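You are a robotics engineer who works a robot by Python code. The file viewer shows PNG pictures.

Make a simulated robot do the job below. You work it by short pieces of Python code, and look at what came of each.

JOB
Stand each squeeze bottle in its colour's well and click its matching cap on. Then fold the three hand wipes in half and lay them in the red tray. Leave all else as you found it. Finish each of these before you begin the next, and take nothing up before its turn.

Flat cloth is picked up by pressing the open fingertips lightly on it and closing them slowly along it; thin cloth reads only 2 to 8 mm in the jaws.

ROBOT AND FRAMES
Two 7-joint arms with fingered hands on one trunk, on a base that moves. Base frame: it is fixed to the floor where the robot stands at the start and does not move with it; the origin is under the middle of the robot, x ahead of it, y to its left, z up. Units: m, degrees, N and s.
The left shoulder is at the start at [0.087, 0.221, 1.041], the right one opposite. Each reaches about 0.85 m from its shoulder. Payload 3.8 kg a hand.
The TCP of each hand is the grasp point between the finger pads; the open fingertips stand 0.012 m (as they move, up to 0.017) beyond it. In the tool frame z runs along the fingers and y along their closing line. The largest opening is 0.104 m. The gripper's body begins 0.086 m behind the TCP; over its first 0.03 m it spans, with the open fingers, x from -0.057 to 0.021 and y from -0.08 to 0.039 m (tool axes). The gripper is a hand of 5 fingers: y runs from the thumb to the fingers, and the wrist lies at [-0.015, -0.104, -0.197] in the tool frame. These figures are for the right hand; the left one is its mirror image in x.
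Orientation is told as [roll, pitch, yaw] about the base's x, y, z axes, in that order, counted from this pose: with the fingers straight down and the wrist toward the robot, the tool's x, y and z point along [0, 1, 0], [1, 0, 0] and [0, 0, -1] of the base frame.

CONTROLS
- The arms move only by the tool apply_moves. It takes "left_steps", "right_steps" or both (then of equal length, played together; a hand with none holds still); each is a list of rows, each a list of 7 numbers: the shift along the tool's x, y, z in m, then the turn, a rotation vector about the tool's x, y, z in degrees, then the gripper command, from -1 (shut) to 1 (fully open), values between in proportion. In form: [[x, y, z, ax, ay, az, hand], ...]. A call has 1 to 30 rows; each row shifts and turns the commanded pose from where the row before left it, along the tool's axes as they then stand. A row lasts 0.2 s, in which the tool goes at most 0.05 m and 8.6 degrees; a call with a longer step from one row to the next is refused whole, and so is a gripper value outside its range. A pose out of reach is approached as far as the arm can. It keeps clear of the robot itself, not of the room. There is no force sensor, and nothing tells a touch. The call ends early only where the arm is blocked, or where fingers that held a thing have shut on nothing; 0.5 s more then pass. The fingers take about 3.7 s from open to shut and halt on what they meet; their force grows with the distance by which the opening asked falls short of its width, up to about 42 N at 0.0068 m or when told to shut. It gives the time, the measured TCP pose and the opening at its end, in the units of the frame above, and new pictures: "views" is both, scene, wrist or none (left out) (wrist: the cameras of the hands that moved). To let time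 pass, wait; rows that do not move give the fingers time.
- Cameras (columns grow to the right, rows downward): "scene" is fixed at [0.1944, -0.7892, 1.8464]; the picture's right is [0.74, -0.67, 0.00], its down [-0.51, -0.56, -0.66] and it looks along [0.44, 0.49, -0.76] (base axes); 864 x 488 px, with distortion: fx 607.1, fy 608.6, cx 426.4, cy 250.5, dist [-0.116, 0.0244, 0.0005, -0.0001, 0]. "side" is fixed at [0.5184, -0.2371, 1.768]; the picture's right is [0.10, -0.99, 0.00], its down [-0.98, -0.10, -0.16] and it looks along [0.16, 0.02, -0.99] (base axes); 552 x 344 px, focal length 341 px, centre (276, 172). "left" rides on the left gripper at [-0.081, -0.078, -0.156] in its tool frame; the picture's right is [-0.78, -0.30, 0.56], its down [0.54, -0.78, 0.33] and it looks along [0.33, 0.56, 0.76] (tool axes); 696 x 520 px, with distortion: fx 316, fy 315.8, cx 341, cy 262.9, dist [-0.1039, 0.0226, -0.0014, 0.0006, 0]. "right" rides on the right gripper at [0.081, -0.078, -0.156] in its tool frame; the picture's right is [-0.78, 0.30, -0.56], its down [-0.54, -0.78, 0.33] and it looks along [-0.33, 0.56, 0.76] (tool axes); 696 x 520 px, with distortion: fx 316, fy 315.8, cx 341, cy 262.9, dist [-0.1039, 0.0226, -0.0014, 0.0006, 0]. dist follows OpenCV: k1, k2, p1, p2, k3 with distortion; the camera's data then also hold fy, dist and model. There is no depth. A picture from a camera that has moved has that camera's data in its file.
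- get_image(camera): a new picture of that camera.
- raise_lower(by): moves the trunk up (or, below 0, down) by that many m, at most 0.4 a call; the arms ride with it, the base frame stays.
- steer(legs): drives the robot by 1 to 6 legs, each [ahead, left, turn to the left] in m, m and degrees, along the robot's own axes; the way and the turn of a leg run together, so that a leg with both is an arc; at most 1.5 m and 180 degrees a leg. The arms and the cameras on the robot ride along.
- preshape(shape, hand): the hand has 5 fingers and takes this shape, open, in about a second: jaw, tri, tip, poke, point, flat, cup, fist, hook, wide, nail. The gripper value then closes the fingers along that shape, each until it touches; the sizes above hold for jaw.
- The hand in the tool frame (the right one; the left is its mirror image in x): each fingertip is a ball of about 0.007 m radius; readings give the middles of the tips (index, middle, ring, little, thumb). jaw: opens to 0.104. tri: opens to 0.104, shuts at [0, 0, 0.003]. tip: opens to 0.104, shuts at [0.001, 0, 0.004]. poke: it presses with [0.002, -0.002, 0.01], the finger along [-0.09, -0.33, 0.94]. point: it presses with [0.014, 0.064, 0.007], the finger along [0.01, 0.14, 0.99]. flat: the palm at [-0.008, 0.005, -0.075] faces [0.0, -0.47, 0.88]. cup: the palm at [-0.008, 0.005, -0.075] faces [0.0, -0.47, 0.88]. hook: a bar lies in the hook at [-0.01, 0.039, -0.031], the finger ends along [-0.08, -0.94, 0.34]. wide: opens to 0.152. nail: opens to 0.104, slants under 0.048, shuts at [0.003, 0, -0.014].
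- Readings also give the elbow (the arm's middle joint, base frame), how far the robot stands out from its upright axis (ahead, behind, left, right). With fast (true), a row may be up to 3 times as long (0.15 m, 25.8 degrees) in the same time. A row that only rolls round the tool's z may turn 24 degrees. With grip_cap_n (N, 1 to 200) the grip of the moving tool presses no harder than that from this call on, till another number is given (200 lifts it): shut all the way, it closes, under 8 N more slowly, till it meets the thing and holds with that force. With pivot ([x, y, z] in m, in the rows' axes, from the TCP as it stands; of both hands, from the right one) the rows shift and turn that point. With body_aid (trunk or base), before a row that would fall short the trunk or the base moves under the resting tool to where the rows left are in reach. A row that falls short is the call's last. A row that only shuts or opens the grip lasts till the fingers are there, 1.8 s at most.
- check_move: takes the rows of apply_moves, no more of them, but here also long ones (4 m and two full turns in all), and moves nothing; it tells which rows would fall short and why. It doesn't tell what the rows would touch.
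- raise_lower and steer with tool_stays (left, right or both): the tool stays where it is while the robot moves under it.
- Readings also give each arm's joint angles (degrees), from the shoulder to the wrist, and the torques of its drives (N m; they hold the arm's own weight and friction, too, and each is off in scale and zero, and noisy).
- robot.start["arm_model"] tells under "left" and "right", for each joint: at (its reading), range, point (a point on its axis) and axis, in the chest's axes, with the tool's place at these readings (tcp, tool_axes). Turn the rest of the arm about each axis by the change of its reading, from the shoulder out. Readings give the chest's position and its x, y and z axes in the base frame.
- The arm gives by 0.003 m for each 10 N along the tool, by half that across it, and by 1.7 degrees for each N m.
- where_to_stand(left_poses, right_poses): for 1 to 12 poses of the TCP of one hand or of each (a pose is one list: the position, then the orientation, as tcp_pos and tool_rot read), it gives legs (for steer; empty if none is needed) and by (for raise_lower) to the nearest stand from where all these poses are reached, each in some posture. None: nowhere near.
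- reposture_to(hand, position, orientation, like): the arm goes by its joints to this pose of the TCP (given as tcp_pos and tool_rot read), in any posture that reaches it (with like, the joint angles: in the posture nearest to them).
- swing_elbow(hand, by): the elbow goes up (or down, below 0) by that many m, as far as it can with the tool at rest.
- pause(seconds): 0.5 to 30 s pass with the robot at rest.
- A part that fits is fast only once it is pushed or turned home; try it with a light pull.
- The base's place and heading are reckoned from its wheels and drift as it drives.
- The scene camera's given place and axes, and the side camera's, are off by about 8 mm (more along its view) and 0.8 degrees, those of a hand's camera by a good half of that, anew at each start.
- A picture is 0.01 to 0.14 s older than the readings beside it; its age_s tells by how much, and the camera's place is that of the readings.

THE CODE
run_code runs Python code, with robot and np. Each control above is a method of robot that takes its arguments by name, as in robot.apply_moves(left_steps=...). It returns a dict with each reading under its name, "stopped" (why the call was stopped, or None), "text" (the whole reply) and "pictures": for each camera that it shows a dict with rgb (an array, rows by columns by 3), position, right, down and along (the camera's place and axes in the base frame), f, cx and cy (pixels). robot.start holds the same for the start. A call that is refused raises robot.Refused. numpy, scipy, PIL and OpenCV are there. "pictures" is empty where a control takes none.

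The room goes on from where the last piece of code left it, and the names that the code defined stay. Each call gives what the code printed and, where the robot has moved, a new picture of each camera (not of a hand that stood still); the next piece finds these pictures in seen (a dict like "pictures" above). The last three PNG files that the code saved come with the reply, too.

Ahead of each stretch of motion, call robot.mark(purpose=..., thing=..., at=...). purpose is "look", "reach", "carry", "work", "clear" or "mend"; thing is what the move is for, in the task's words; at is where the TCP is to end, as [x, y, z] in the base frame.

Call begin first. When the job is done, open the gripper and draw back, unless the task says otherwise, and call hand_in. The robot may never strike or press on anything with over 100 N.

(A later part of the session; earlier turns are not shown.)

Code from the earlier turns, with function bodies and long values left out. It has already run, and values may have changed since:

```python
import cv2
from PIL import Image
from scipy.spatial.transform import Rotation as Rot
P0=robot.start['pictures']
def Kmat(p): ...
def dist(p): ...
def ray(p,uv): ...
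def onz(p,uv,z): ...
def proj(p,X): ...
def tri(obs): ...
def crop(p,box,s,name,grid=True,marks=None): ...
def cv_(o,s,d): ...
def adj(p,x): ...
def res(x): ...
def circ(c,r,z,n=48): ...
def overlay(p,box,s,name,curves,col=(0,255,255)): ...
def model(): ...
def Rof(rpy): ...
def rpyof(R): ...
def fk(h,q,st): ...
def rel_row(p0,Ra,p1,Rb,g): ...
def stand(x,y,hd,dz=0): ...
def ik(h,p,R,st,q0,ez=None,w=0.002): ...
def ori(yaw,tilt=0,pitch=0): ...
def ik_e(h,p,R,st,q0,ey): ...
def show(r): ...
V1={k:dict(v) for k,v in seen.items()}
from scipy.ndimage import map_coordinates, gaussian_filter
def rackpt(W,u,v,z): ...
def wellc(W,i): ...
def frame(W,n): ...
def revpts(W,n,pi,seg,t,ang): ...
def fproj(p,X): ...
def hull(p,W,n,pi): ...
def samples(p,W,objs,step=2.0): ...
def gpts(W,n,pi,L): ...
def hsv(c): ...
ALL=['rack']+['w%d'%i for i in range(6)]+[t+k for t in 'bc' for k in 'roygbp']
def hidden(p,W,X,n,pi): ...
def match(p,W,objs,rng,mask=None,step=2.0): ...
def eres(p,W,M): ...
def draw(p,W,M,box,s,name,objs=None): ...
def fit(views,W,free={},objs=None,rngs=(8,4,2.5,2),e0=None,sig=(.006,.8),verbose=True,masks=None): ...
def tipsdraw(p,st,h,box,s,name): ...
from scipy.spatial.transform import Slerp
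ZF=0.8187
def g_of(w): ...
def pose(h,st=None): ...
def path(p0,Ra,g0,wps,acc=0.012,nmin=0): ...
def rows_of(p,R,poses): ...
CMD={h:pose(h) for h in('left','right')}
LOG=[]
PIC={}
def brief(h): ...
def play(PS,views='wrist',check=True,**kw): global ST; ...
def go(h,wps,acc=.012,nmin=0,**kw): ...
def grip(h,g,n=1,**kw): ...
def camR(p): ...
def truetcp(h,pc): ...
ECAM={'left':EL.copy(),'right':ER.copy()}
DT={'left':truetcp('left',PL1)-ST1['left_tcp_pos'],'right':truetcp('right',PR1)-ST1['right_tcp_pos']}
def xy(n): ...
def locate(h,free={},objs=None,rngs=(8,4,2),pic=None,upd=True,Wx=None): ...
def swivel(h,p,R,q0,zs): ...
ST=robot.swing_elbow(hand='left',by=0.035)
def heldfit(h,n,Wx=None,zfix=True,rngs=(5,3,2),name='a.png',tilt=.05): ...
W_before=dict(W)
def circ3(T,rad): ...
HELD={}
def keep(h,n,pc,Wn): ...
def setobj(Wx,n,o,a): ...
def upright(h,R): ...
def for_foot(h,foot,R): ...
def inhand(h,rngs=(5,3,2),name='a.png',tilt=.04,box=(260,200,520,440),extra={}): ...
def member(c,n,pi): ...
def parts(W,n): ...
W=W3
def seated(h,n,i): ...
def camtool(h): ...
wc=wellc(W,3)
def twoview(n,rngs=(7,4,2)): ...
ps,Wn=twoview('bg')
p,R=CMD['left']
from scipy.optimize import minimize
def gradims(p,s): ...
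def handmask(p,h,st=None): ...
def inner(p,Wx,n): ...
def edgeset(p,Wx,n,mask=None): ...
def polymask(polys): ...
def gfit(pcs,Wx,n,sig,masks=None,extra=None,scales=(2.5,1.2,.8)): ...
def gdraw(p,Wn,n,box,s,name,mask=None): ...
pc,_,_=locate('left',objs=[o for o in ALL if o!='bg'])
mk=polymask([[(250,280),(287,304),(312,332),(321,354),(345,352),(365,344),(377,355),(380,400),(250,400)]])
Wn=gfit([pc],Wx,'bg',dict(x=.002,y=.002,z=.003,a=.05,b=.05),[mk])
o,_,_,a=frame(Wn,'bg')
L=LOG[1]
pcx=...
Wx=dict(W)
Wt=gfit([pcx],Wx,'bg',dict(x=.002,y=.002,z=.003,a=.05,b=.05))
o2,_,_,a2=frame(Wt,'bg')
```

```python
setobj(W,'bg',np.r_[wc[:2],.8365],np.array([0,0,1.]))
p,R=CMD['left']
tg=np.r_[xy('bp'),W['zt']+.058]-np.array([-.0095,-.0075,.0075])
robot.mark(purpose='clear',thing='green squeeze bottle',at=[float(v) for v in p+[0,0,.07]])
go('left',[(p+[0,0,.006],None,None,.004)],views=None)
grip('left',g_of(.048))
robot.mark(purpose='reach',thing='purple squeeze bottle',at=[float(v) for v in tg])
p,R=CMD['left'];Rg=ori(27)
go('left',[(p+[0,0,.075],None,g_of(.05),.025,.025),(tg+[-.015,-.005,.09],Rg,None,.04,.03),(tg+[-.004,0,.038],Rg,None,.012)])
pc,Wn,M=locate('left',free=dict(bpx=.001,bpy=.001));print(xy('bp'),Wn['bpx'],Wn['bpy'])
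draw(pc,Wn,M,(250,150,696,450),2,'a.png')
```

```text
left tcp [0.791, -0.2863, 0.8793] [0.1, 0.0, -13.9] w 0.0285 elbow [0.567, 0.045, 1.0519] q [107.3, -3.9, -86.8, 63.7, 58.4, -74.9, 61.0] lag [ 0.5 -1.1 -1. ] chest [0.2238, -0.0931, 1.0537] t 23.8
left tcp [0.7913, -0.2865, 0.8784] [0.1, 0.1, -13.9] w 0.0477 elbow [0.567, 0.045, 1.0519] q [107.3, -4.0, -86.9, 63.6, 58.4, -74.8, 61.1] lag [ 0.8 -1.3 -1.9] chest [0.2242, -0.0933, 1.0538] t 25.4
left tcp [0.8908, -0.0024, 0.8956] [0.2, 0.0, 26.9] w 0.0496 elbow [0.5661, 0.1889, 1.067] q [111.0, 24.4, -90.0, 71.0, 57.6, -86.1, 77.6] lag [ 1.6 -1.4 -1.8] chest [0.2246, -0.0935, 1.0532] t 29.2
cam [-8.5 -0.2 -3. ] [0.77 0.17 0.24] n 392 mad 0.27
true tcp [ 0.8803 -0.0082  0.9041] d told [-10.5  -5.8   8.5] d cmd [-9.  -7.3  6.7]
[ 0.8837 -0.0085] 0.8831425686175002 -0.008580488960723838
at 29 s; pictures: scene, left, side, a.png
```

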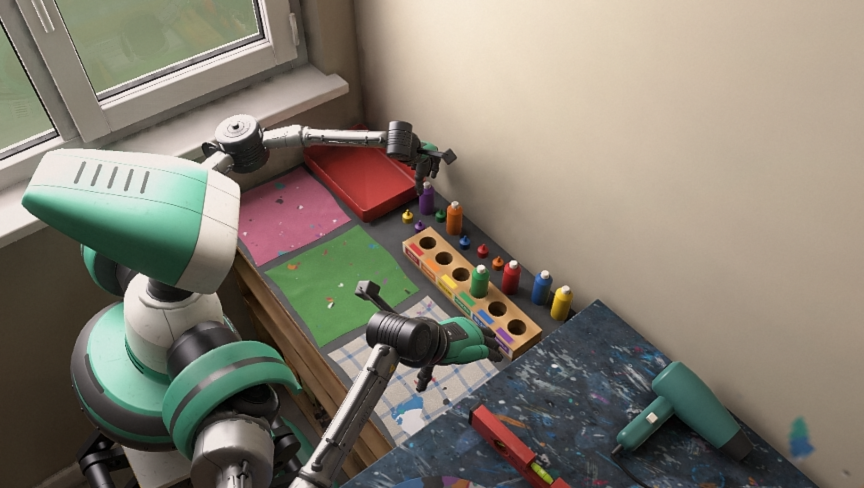

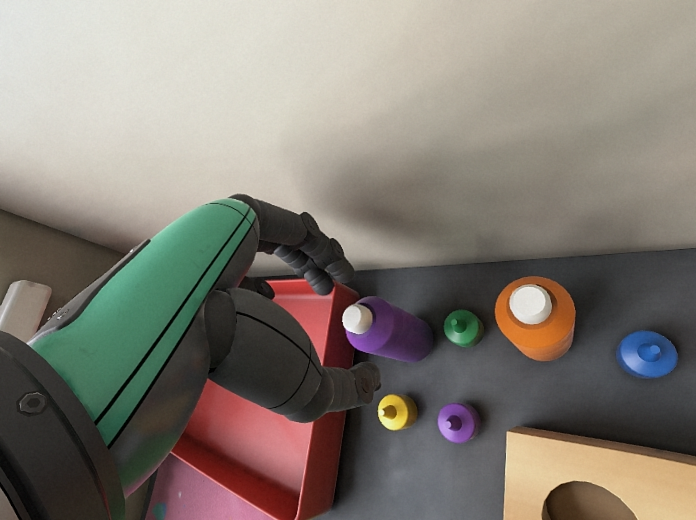

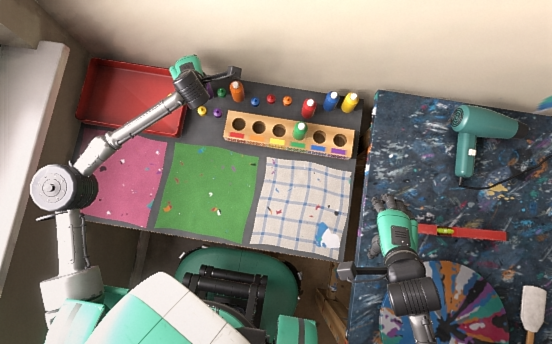

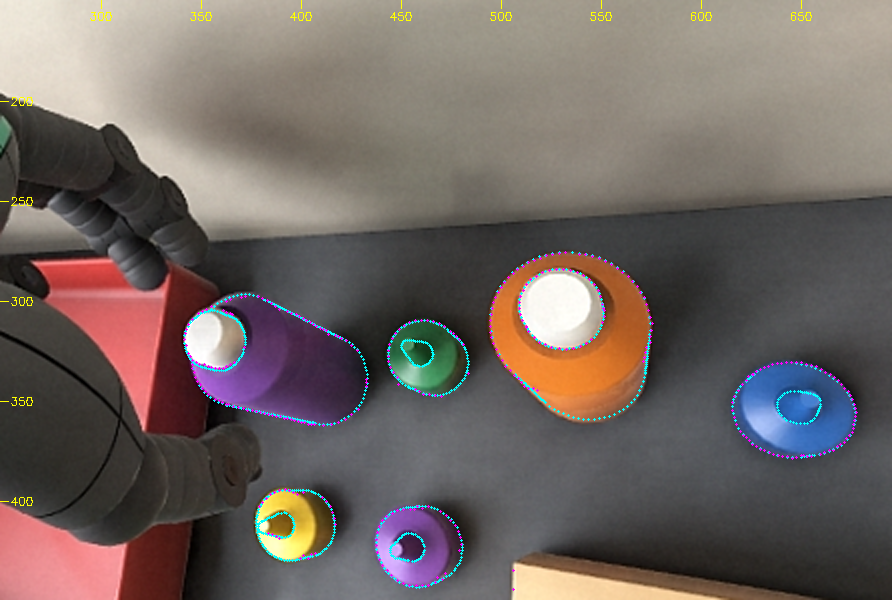

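```python
w5=wellc(W,5);dt5=np.array([-.010,.001,.0065])
for yaw,tilt in((-25,0),(-38,0),(-20,-12),(-20,12),(-30,-12)):
    R=ori(yaw,tilt);p=w5+[0,0,.058+.012]-dt5
    wr=p+R@[.015,-.104,-.197];sh=fk('left',ST['left_joint angles'],ST)[2][1]
    t=robot.check_move(left_steps=[rel_row(*CMD['left'],p,R,0)])['text'].split('\n')[0]
    print(yaw,tilt,wr.round(3),np.linalg.norm(wr-sh).round(3),t)
```

```text
-25 0 [ 0.694 -0.343  1.109] 0.62 left hand would fall short: row 1 (row 1: joint 2 at its end (1 is at the shoulder); short by 0.028 m and 3.0 degrees; no clear posture reaches the last pose from here; it does with the base 0.1 m ahead and 0.0 to the left; it does with the tool turned by [-6.0, -14.0, 0.0] degrees about the base axes; with body_aid the robot looks for a place from which the rows are in reach)
-38 0 [ 0.71  -0.325  1.109] 0.617 left hand would fall short: row 1 (row 1: joint 2 at its end (1 is at the shoulder); short by 0.014 m and 2.0 degrees; no clear posture reaches the last pose from here; it does with the base 0.1 m ahead and 0.0 to the left; it does with the tool turned by [-9.0, -12.0, 0.0] degrees about the base axes; with body_aid the robot looks for a place from which the rows are in reach)
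-20 -12 [ 0.704 -0.313  1.102] 0.603 every row is in reach
-20 12 [ 0.676 -0.39   1.108] 0.643 left hand would fall short: row 1 (row 1: joint 2 at its end (1 is at the shoulder); short by 0.077 m and 9.0 degrees; no clear posture reaches the last pose from here; it does with the base 0.0 m ahead and -0.1 to the left; it does with the tool turned by [-10.0, -28.0, -6.0] degrees about the base axes; with body_aid the robot looks for a place from which the rows are in reach)
-30 -12 [ 0.72  -0.3    1.102] 0.606 every row is in reach
at 29 s; pictures: scene, side
```

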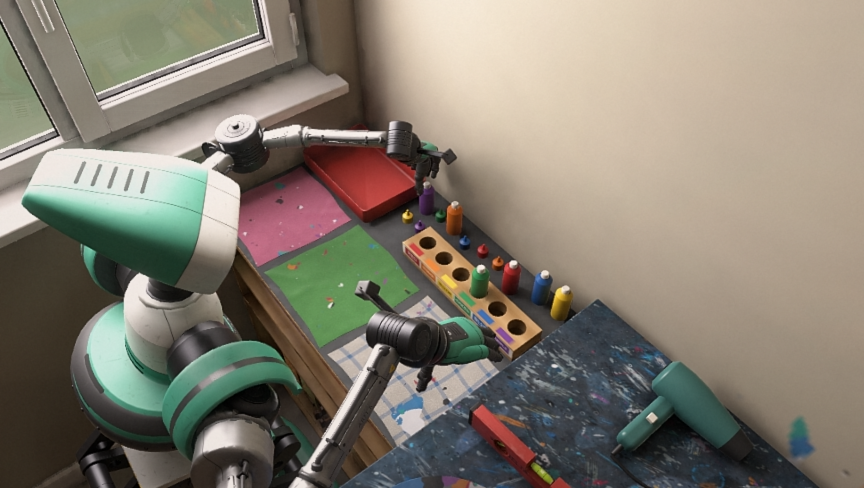

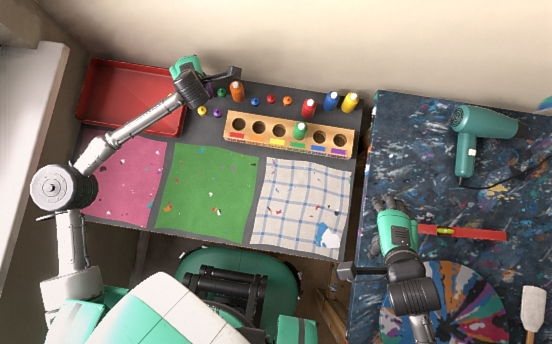

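```python
Rg=ori(27,-16);tg=np.r_[Wn['bpx'],Wn['bpy'],W['zt']+.058]-DT['left']
go('left',[(tg+[0,0,.012],Rg,g_of(.047),.02,.005),(tg,Rg,None,.008)])
pc,Wn,M=locate('left',free=dict(bpx=.001,bpy=.001));print('bottle - tcp',((np.r_[Wn['bpx'],Wn['bpy'],W['zt']+.058]-truetcp('left',pc))*1000).round(1))
```

```text
left tcp [0.8931, -0.0031, 0.8586] [-15.9, 0.1, 27.0] w 0.0477 elbow [0.5479, 0.2419, 1.0369] q [105.0, 35.4, -88.5, 83.4, 53.9, -72.1, 89.7] lag [ 1.  -1.8 -1.6] chest [0.2253, -0.0934, 1.0517] t 30.9
cam [-7.5 -2.4 -3.4] [0.42 0.29 0.18] n 420 mad 0.25
true tcp [ 0.8819 -0.0093  0.8675] d told [-11.2  -6.2   8.9] d cmd [-10.2  -7.9   7.3]
bottle - tcp [ 1.8  0.6 -0.6]
at 31 s; pictures: scene, left, side
```

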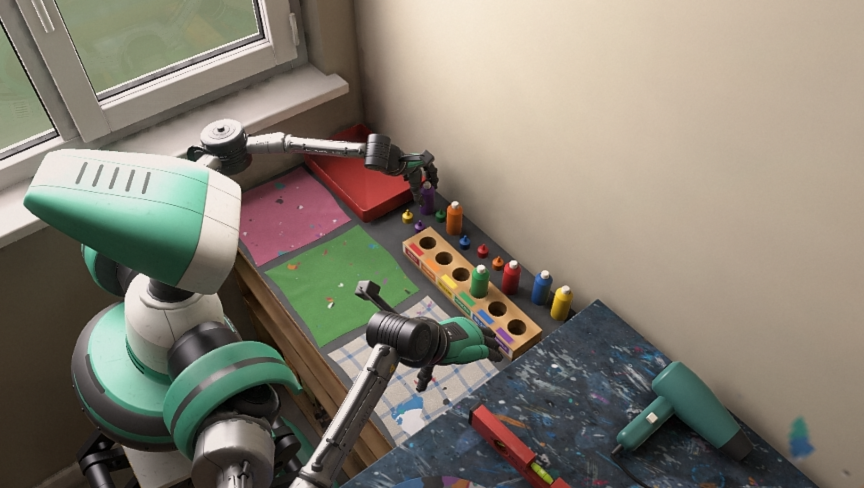

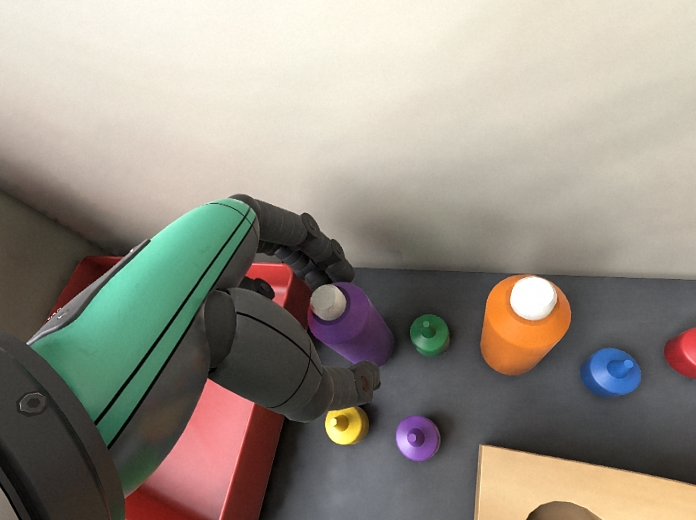

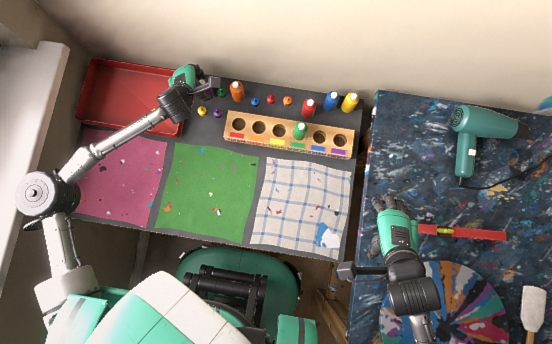

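```python
MK={('left','b'):mk}
def closeon(h,n,zg,cap):
    tg=np.r_[xy(n),zg]-DT[h];R=CMD[h][1]
    play({h:[(tg,R,-1),(tg,R,-1)]},check=False,grip_cap_n=cap)
    T=ST[h+'_fingertips'];print(T[0],T[1],T[4],circ3(T,.0068+W['Rb' if n[0]=='b' else 'Rc']))
def measure(h,n,held,sig=None,box=(270,255,430,385),s=6,extra={},name='a.png'):
    """pose of n by the hand camera; held: start from where it lay in the hand"""
    def put(Wx,pc):
        if held: C=camR(pc);setobj(Wx,n,pc['position']+C@HELD[h]['o'],C@HELD[h]['a'])
    Wx=dict(W);put(Wx,adj(PIC[h],ECAM[h]))
    pc,Wx,M=locate(h,objs=[o for o in ALL if o!=n],Wx=Wx,free=extra);put(Wx,pc);o0=frame(Wx,n)[0]
    m=MK.get((h,n[0]))
    Wn=gfit([pc],Wx,n,sig or dict(x=.002,y=.002,a=.03,b=.03),[m]);o,_,_,a=frame(Wn,n);tt=truetcp(h,pc)
    print(n,'foot',o.round(4),'shift',((o-o0)*1000).round(1),'tilt',np.degrees(a[:2]).round(2),'axis at tcp (tool)',(CMD[h][1].T@(o+a*((tt-o)@a)-tt)*1000).round(1))
    gdraw(pc,Wn,n,box,s,name,m);keep(h,n,pc,Wn);return pc,Wn,o,a
W['bpx'],W['bpy']=Wn['bpx'],Wn['bpy']
closeon('left','bp',W['zt']+.058,10)
pc,Wn,o,a=measure('left','bp',False)
```

```text
left tcp [0.8951, -0.0025, 0.8577] [-15.9, 0.0, 27.0] w 0.0307 elbow [0.549, 0.241, 1.0369] q [104.8, 35.2, -88.4, 82.8, 53.8, -71.7, 89.4] lag [ 1.2 -1.7 -1.8] chest [0.225, -0.0934, 1.0518] t 31.8
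[-0.0093, 0.0213, 0.0044] [0.0074, 0.0226, 0.0036] [-0.0004, -0.0251, 0.003] (array([ 0.0008, -0.0008]), array([-0., -0., -0.]))
cam [-7.6 -2.7 -3.1] [0.47 0.34 0.25] n 319 mad 0.23
true tcp [ 0.8837 -0.0086  0.8667] d told [-11.4  -6.1   9. ] d cmd [-10.2  -7.9   7.2]
bp foot [ 0.8821 -0.0094  0.8089] shift [-1.6 -0.7  0. ] tilt [0.9  0.32] axis at tcp (tool) [-0.1 -0.9  0. ]
at 32 s; pictures: scene, left, side, a.png
```

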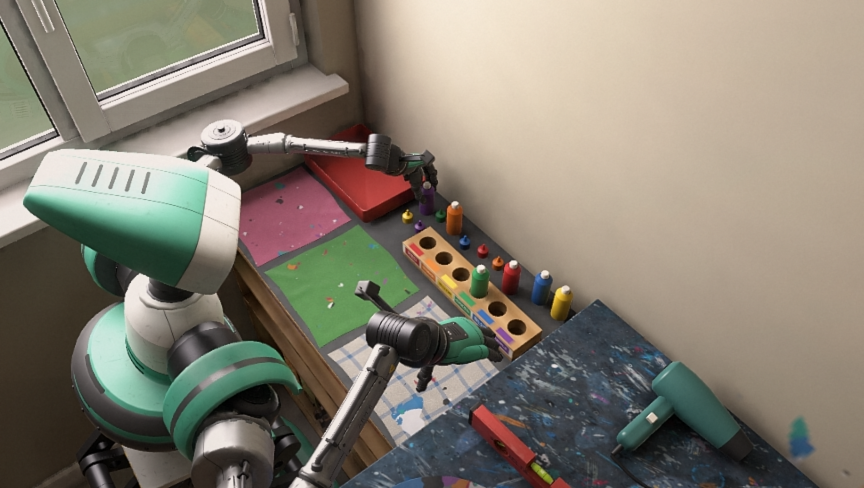

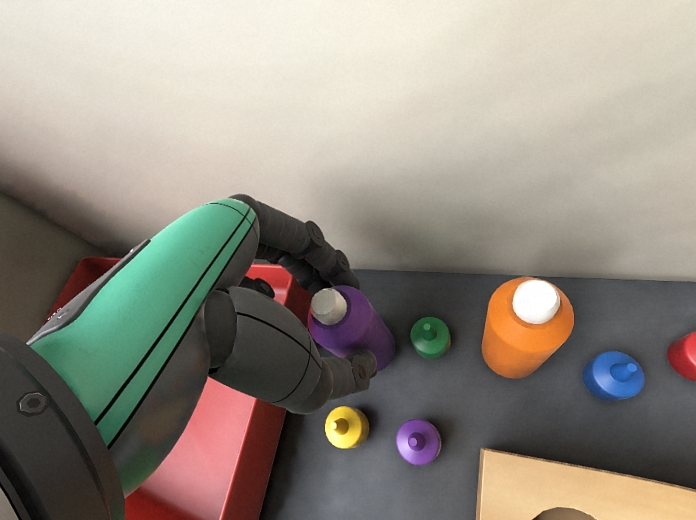

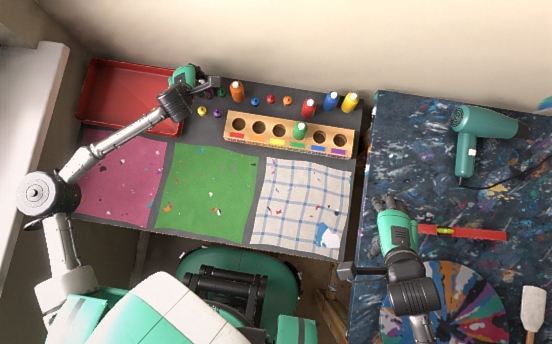

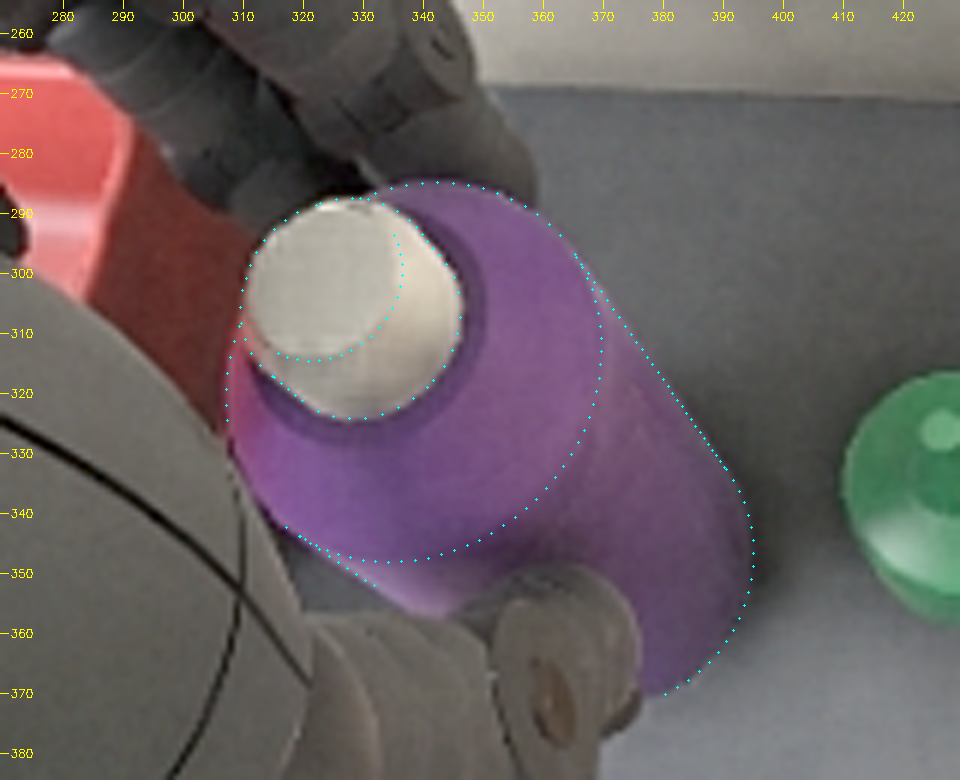

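```python
def carry(h,i,yawR,dt,via,hover=.008):
    Rw=upright(h,yawR);wc=wellc(W,i);p0,Ra=CMD[h];ot=HELD[h]['ot'];d0=DT[h].copy()
    sl=Slerp([0,1],Rot.from_matrix([Ra,Rw]));wps=[]
    for foot,t,v,b in via:
        R=sl(t).as_matrix();wps.append((np.array(foot)-R@ot-(d0+(np.array(dt)-d0)*t),R,None,v,b))
    wps.append((wc+[0,0,hover]-Rw@ot-dt,Rw,None,.012))
    robot.mark(purpose='carry',thing=NAME[HELD[h]['n'][1]]+' squeeze bottle to its well',at=[float(v) for v in wps[-1][0]-[0,0,hover+.012]])
    return go(h,wps)
NAME=dict(r='red',o='orange',y='yellow',g='green',b='blue',p='purple')
w5=wellc(W,5)
if carry('left',5,ori(-20,-16),dt5,[(o+[-.004,0,.06],0,.02,.025),((.80,-.12,.945),.5,.04,.05),((.765,-.335,.94),1,.04,.03),(w5+[0,0,.035],1,.025,.02)]):
    ECAM['left']=np.r_[-.0064,.002,-.004,np.radians([.5,-.9,.2])]
    pc,Wn,o,a=measure('left','bp',True);print('off well',((o-w5)*1000).round(1))
```

```text
left tcp [0.7835, -0.4015, 0.9055] [-16.2, -1.0, -19.8] w 0.0281 elbow [0.5371, -0.0301, 1.0649] q [110.7, -19.9, -89.2, 39.2, 75.4, -56.6, 53.8] lag [ 0.4 -0.7 -2.4] chest [0.2248, -0.0932, 1.0528] t 36.3
cam [-7.4 -0.4 -5.3] [ 0.64 -1.01  0.32] n 230 mad 0.21
true tcp [ 0.7732 -0.4007  0.9134] d told [-10.3   0.8   7.9] d cmd [-9.9  0.   5.5]
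bp foot [ 0.773  -0.4034  0.8556] shift [-0.2 -2.7  0.1] tilt [-0.17  2.92] axis at tcp (tool) [ 0.2 -0.5 -0. ]
off well [ 0.7 -3.8  7. ]
at 36 s; pictures: scene, left, side, a.png
```

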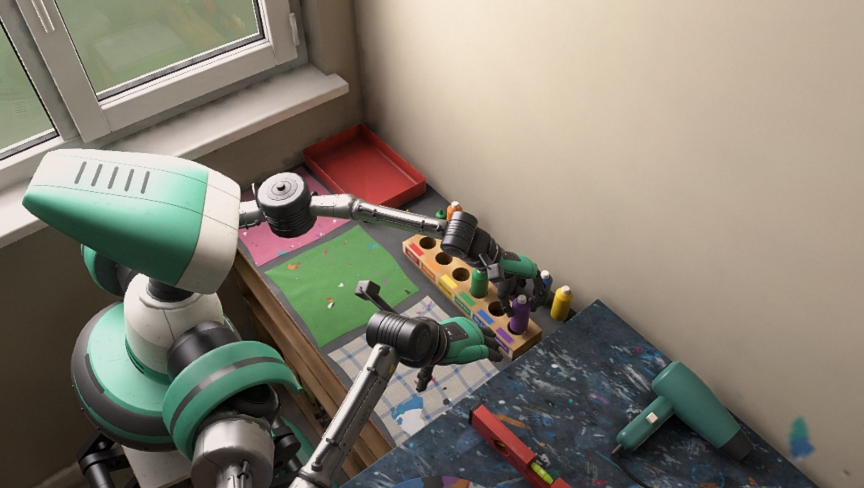

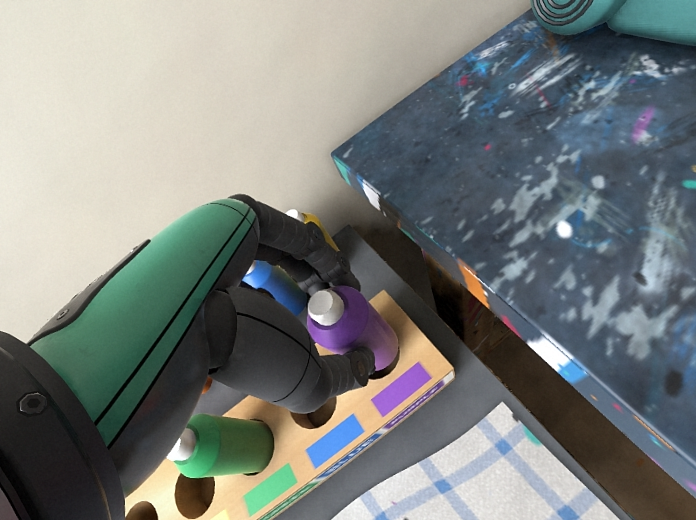

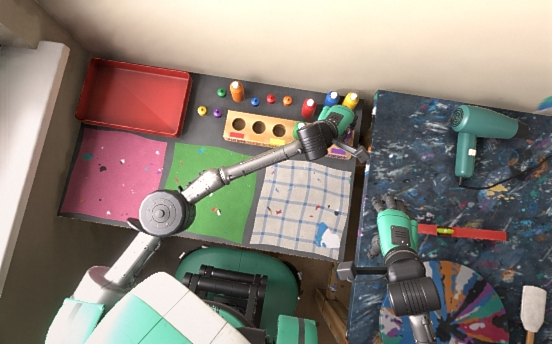

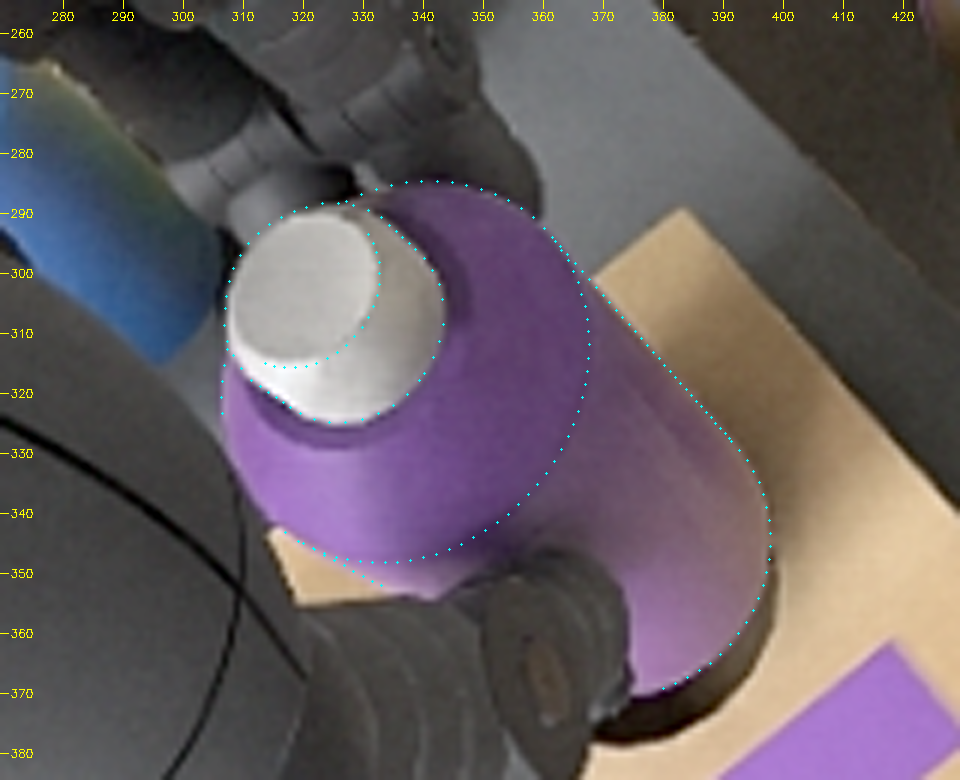

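```python
def halfway(Ra,Rb,t=.5): return Slerp([0,1],Rot.from_matrix([Ra,Rb]))(t).as_matrix()
Rw=halfway(CMD['left'][1],upright('left',CMD['left'][1]),.7)
print(ST['left_joint torques'])
ok=go('left',[(for_foot('left',w5+[0,0,.004],Rw),Rw,None,.004,.002),(for_foot('left',w5+[0,0,-.016],Rw),Rw,None,.005)])
print(ST['left_joint torques'])
pc,Wn,o,a=measure('left','bp',True,sig=dict(x=.001,y=.001,z=.002,a=.02,b=.02));print('off well',((o-w5)*1000).round(1))
```

```text
[18.44, 0.13, 5.81, -0.43, -0.23, 0.83, -0.14]
left tcp [0.7832, -0.4002, 0.8828] [-14.1, -0.1, -19.8] w 0.0281 elbow [0.5331, -0.0372, 1.055] q [108.9, -21.4, -90.2, 37.1, 74.3, -56.9, 52.8] lag [ 0.7 -1.2 -2.2] chest [0.2248, -0.0934, 1.0528] t 37.9
[18.91, 0.41, 5.36, 0.49, -0.39, 0.77, -0.11]
cam [-7.1 -0.3 -4.4] [ 0.65 -0.88  0.32] n 207 mad 0.24
true tcp [ 0.7729 -0.3992  0.8913] d told [-10.3   1.    8.5] d cmd [-9.7 -0.2  6.4]
bp foot [ 0.7713 -0.3998  0.8334] shift [-1.1 -0.3 -0.1] tilt [0.91 0.83] axis at tcp (tool) [ 0.  -0.7 -0. ]
off well [ -1.   -0.2 -15.2]
at 38 s; pictures: scene, left, side, a.png
```

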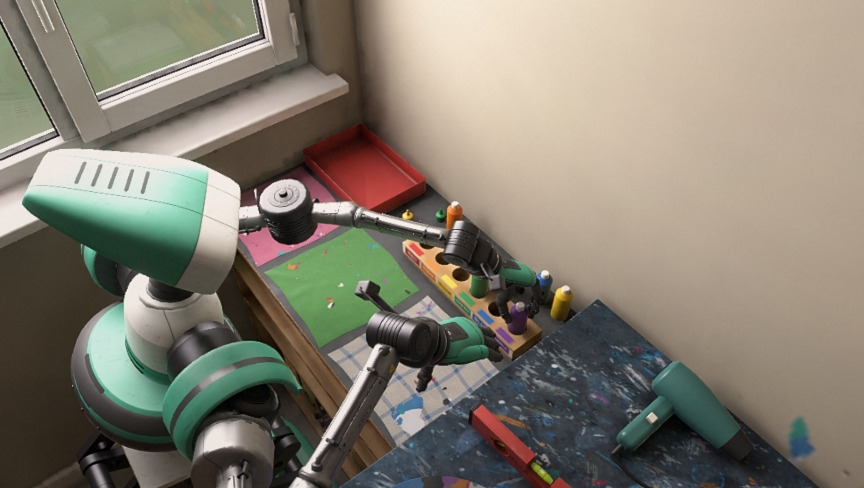

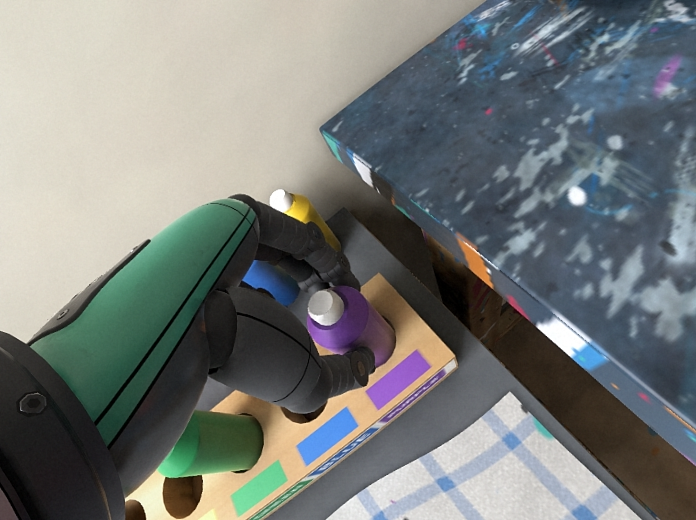

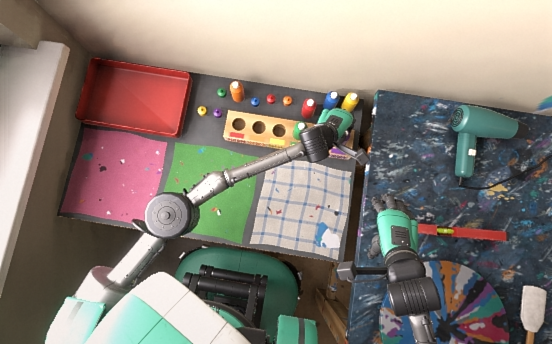

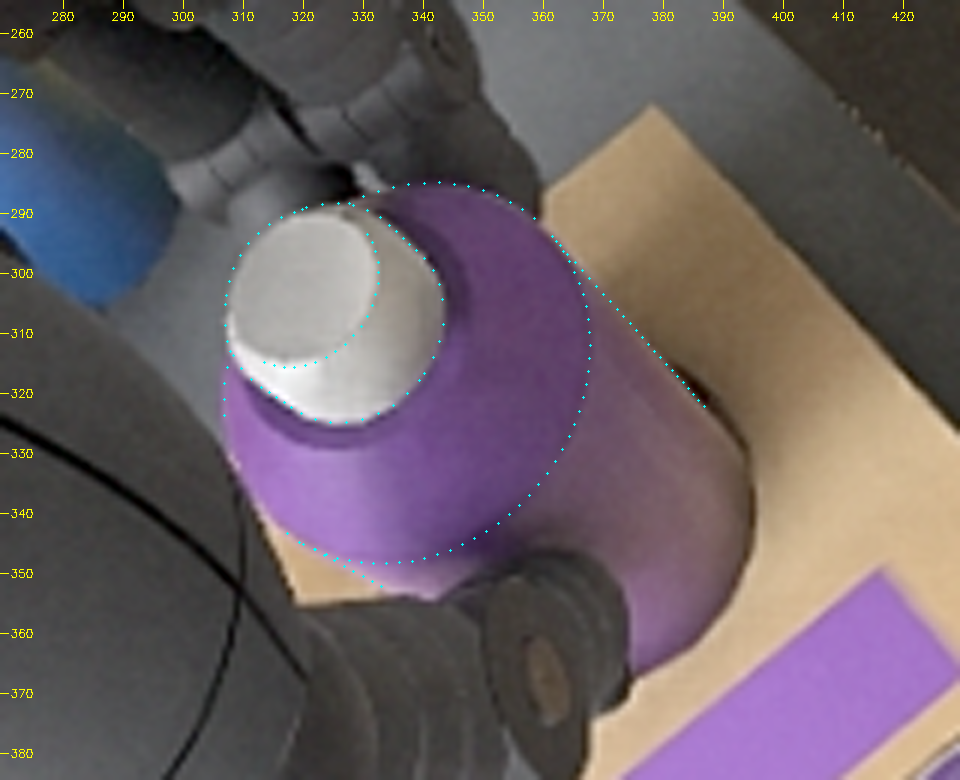

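```python
p,R=CMD['left']
ok=go('left',[(p+[.0003,0,ZF+.0005-o[2]],None,None,.005)])
print(ST['left_joint torques'])
pc,Wn,o,a=measure('left','bp',True,sig=dict(x=.001,y=.001,z=.004,a=.02,b=.02));print('off well',((o-w5)*1000).round(1))
```

```text
left tcp [0.7831, -0.3995, 0.8697] [-14.1, -0.1, -19.8] w 0.0281 elbow [0.5339, -0.0361, 1.0489] q [107.5, -21.2, -90.9, 37.6, 73.2, -55.9, 53.5] lag [ 0.3 -0.5 -1.1] chest [0.2245, -0.0932, 1.0529] t 38.9
[16.72, -0.65, 4.64, 0.65, -0.23, 0.59, -0.07]
cam [-6.6 -0.4 -3.9] [ 0.71 -0.79  0.35] n 194 mad 0.24
true tcp [ 0.7729 -0.399   0.8787] d told [-10.2   0.5   9. ] d cmd [-9.9  0.1  7.8]
bp foot [ 0.7703 -0.3991  0.8207] shift [-0.9  0.4 -0. ] tilt [ 1.47 -0.04] axis at tcp (tool) [-0.5 -1.   0.1]
off well [ -2.    0.5 -27.9]
at 39 s; pictures: scene, left, side, a.png
```

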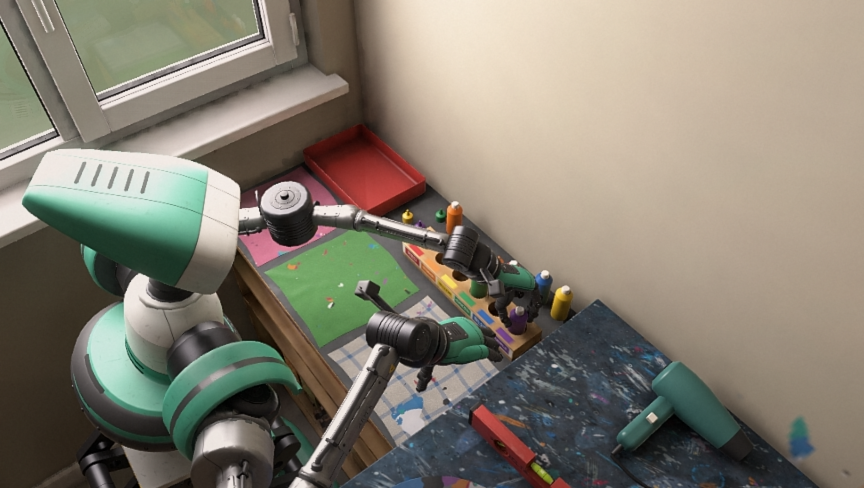

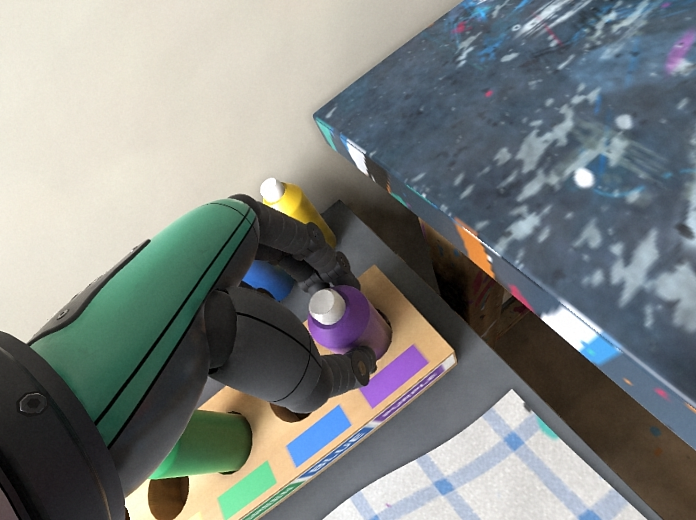

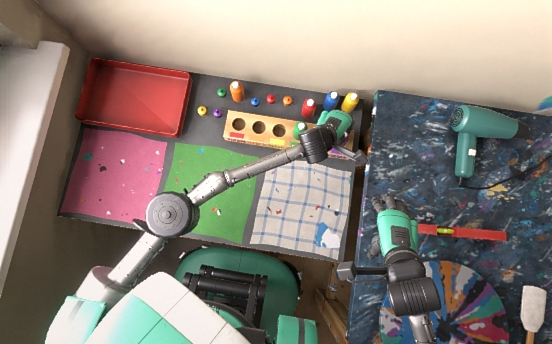

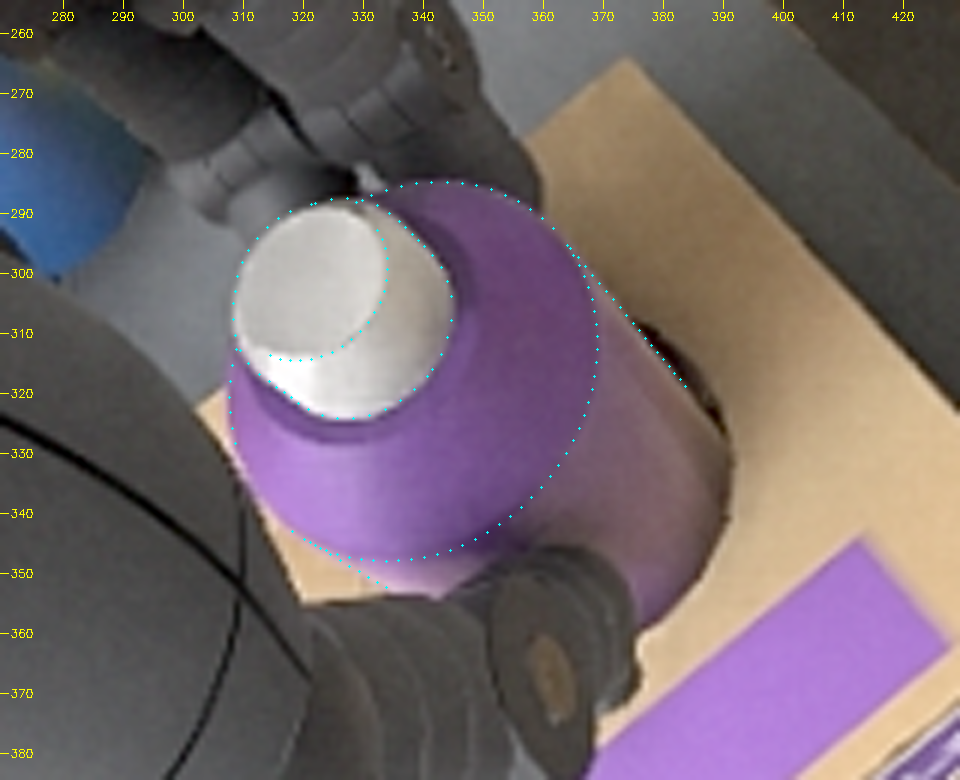

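```python
def bright(p,g=.6):
    q=dict(p);q['rgb']=(255*(p['rgb']/255.)**g).astype(np.uint8);return q
overlay(bright(LOG[0]['pc'],.8),(560,20,696,170),7,'a.png',[circ(wellc(W,i),W['rw'],z) for i in(2,3) for z in(.8486,.8187)])
crop(bright(P0['side'],.8),(265,115,350,150),14,'b.png')
crop(bright(V1['side'],.6),(265,115,350,150),14,'c.png')
```

```text
at 39 s; pictures: a.png, b.png, c.png
```

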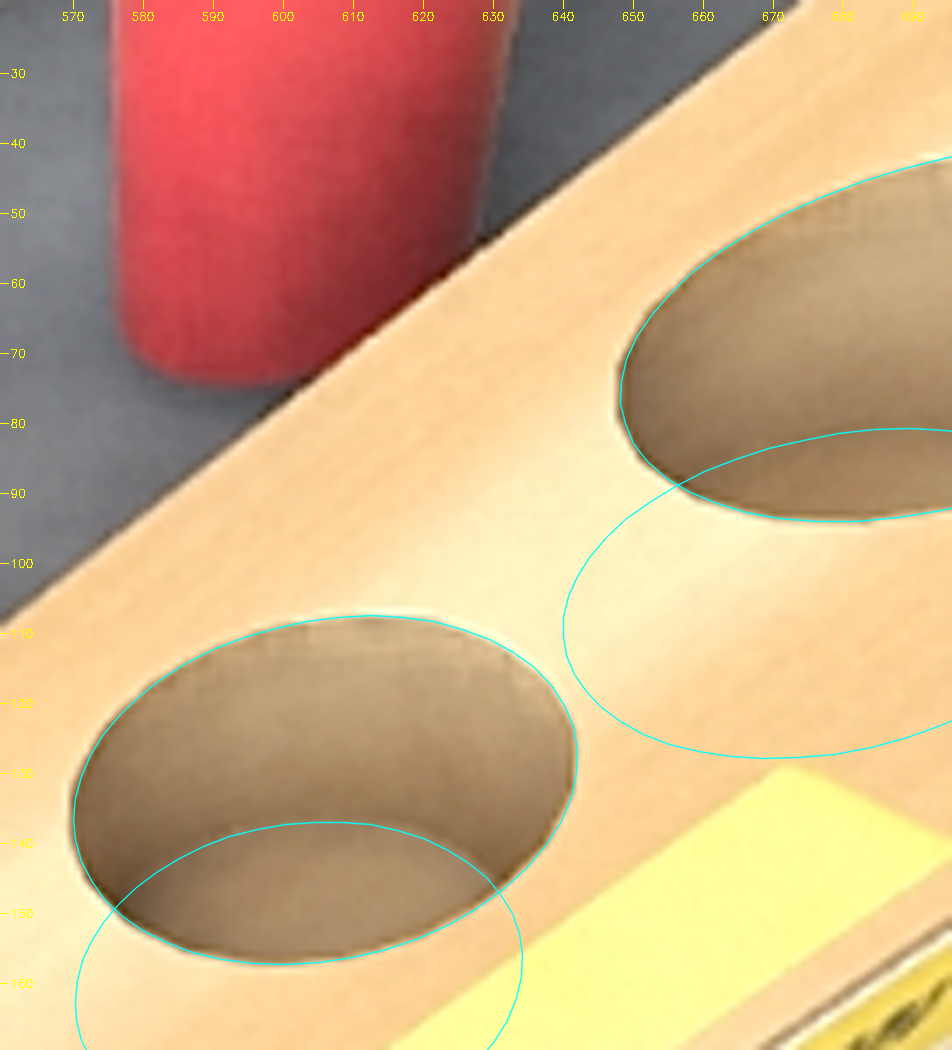

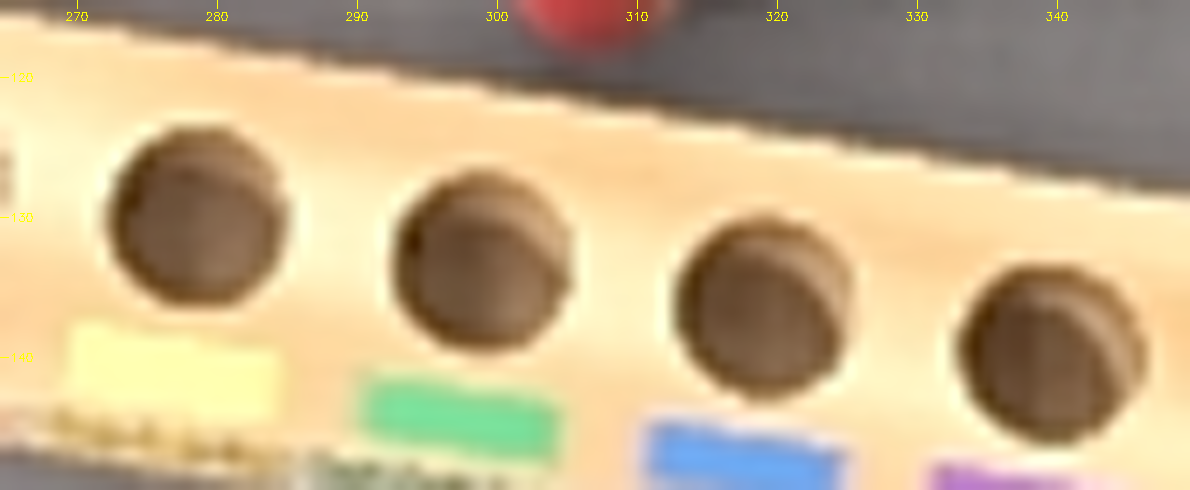

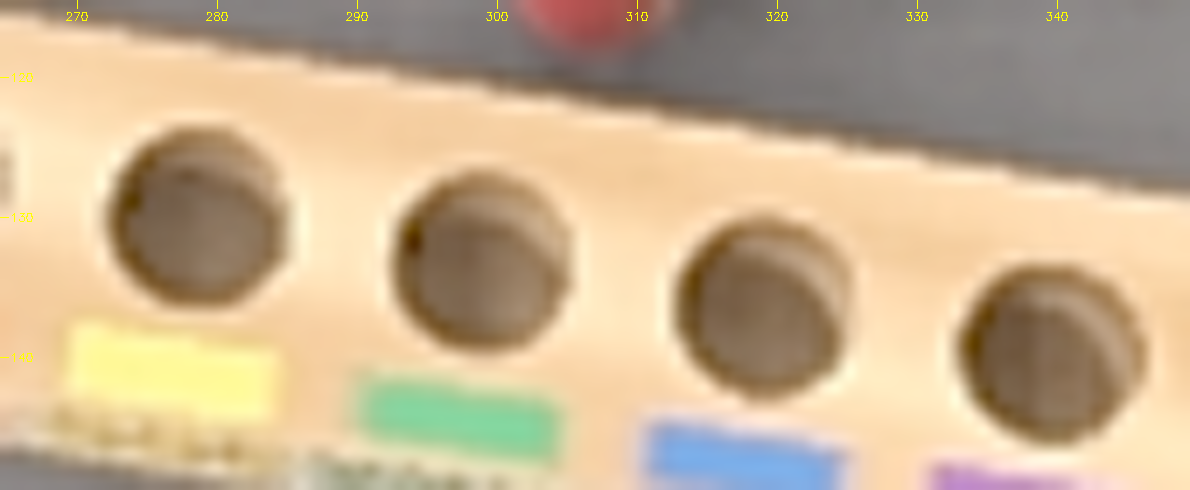

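```python
setobj(W,'bp',np.r_[w5[:2]+[-.001,0],.8195],np.array([0,0,1.]))
robot.mark(purpose='clear',thing='purple squeeze bottle',at=[float(v) for v in CMD['left'][0]+[0,0,.06]])
grip('left',g_of(.048))
p,R=CMD['left'];w3=wellc(W,3);dt3=np.array([-.0098,-.0018,.0066])
tg=np.r_[w3[:2],.8365+.058]-dt3
robot.mark(purpose='mend',thing='green squeeze bottle, stuck 12 mm deep in its well',at=[float(v) for v in tg])
go('left',[(p+[0,.003,.058],None,None,.02,.015),(p+[0,.045,.078],ori(-16,-8),None,.03,.02),(tg+[0,0,.05],ori(-10),None,.03,.02),(tg,None,g_of(.047),.012)])
pc,Wn,o,a=measure('left','bg',False,sig=dict(x=.001,y=.001,z=.002,a=.01,b=.01));print('off well',((o-w3)*1000).round(1),'tcp-well',((truetcp('left',pc)-w3)*1000).round(1))
```

```text
left tcp [0.7832, -0.3994, 0.8687] [-14.1, 0.0, -19.8] w 0.0481 elbow [0.5342, -0.035, 1.0491] q [107.5, -21.1, -90.9, 37.7, 73.2, -55.9, 53.6] lag [ 0.4 -0.4 -2.1] chest [0.2246, -0.0933, 1.0528] t 40.5
left tcp [0.79, -0.285, 0.8858] [-0.2, 0.0, -10.1] w 0.0477 elbow [0.5648, 0.0429, 1.0721] q [111.7, -4.5, -91.8, 63.5, 63.1, -74.5, 66.4] lag [ 0.4 -1.  -2.1] chest [0.224, -0.0934, 1.0537] t 43.7
cam [-8.9  0.7 -5.4] [ 0.84 -1.58  0.37] n 572 mad 0.45
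true tcp [ 0.7787 -0.2866  0.8941] d told [-11.3  -1.6   8.3] d cmd [-10.9  -2.6   6.2]
bg foot [ 0.7792 -0.2867  0.8367] shift [-0.7 -1.   0.2] tilt [-0.15  0.19] axis at tcp (tool) [ 0.1  0.3 -0. ]
off well [ -0.7  -1.  -11.9] tcp-well [-1.1 -0.8 45.5]
at 44 s; pictures: scene, left, side, a.png
```

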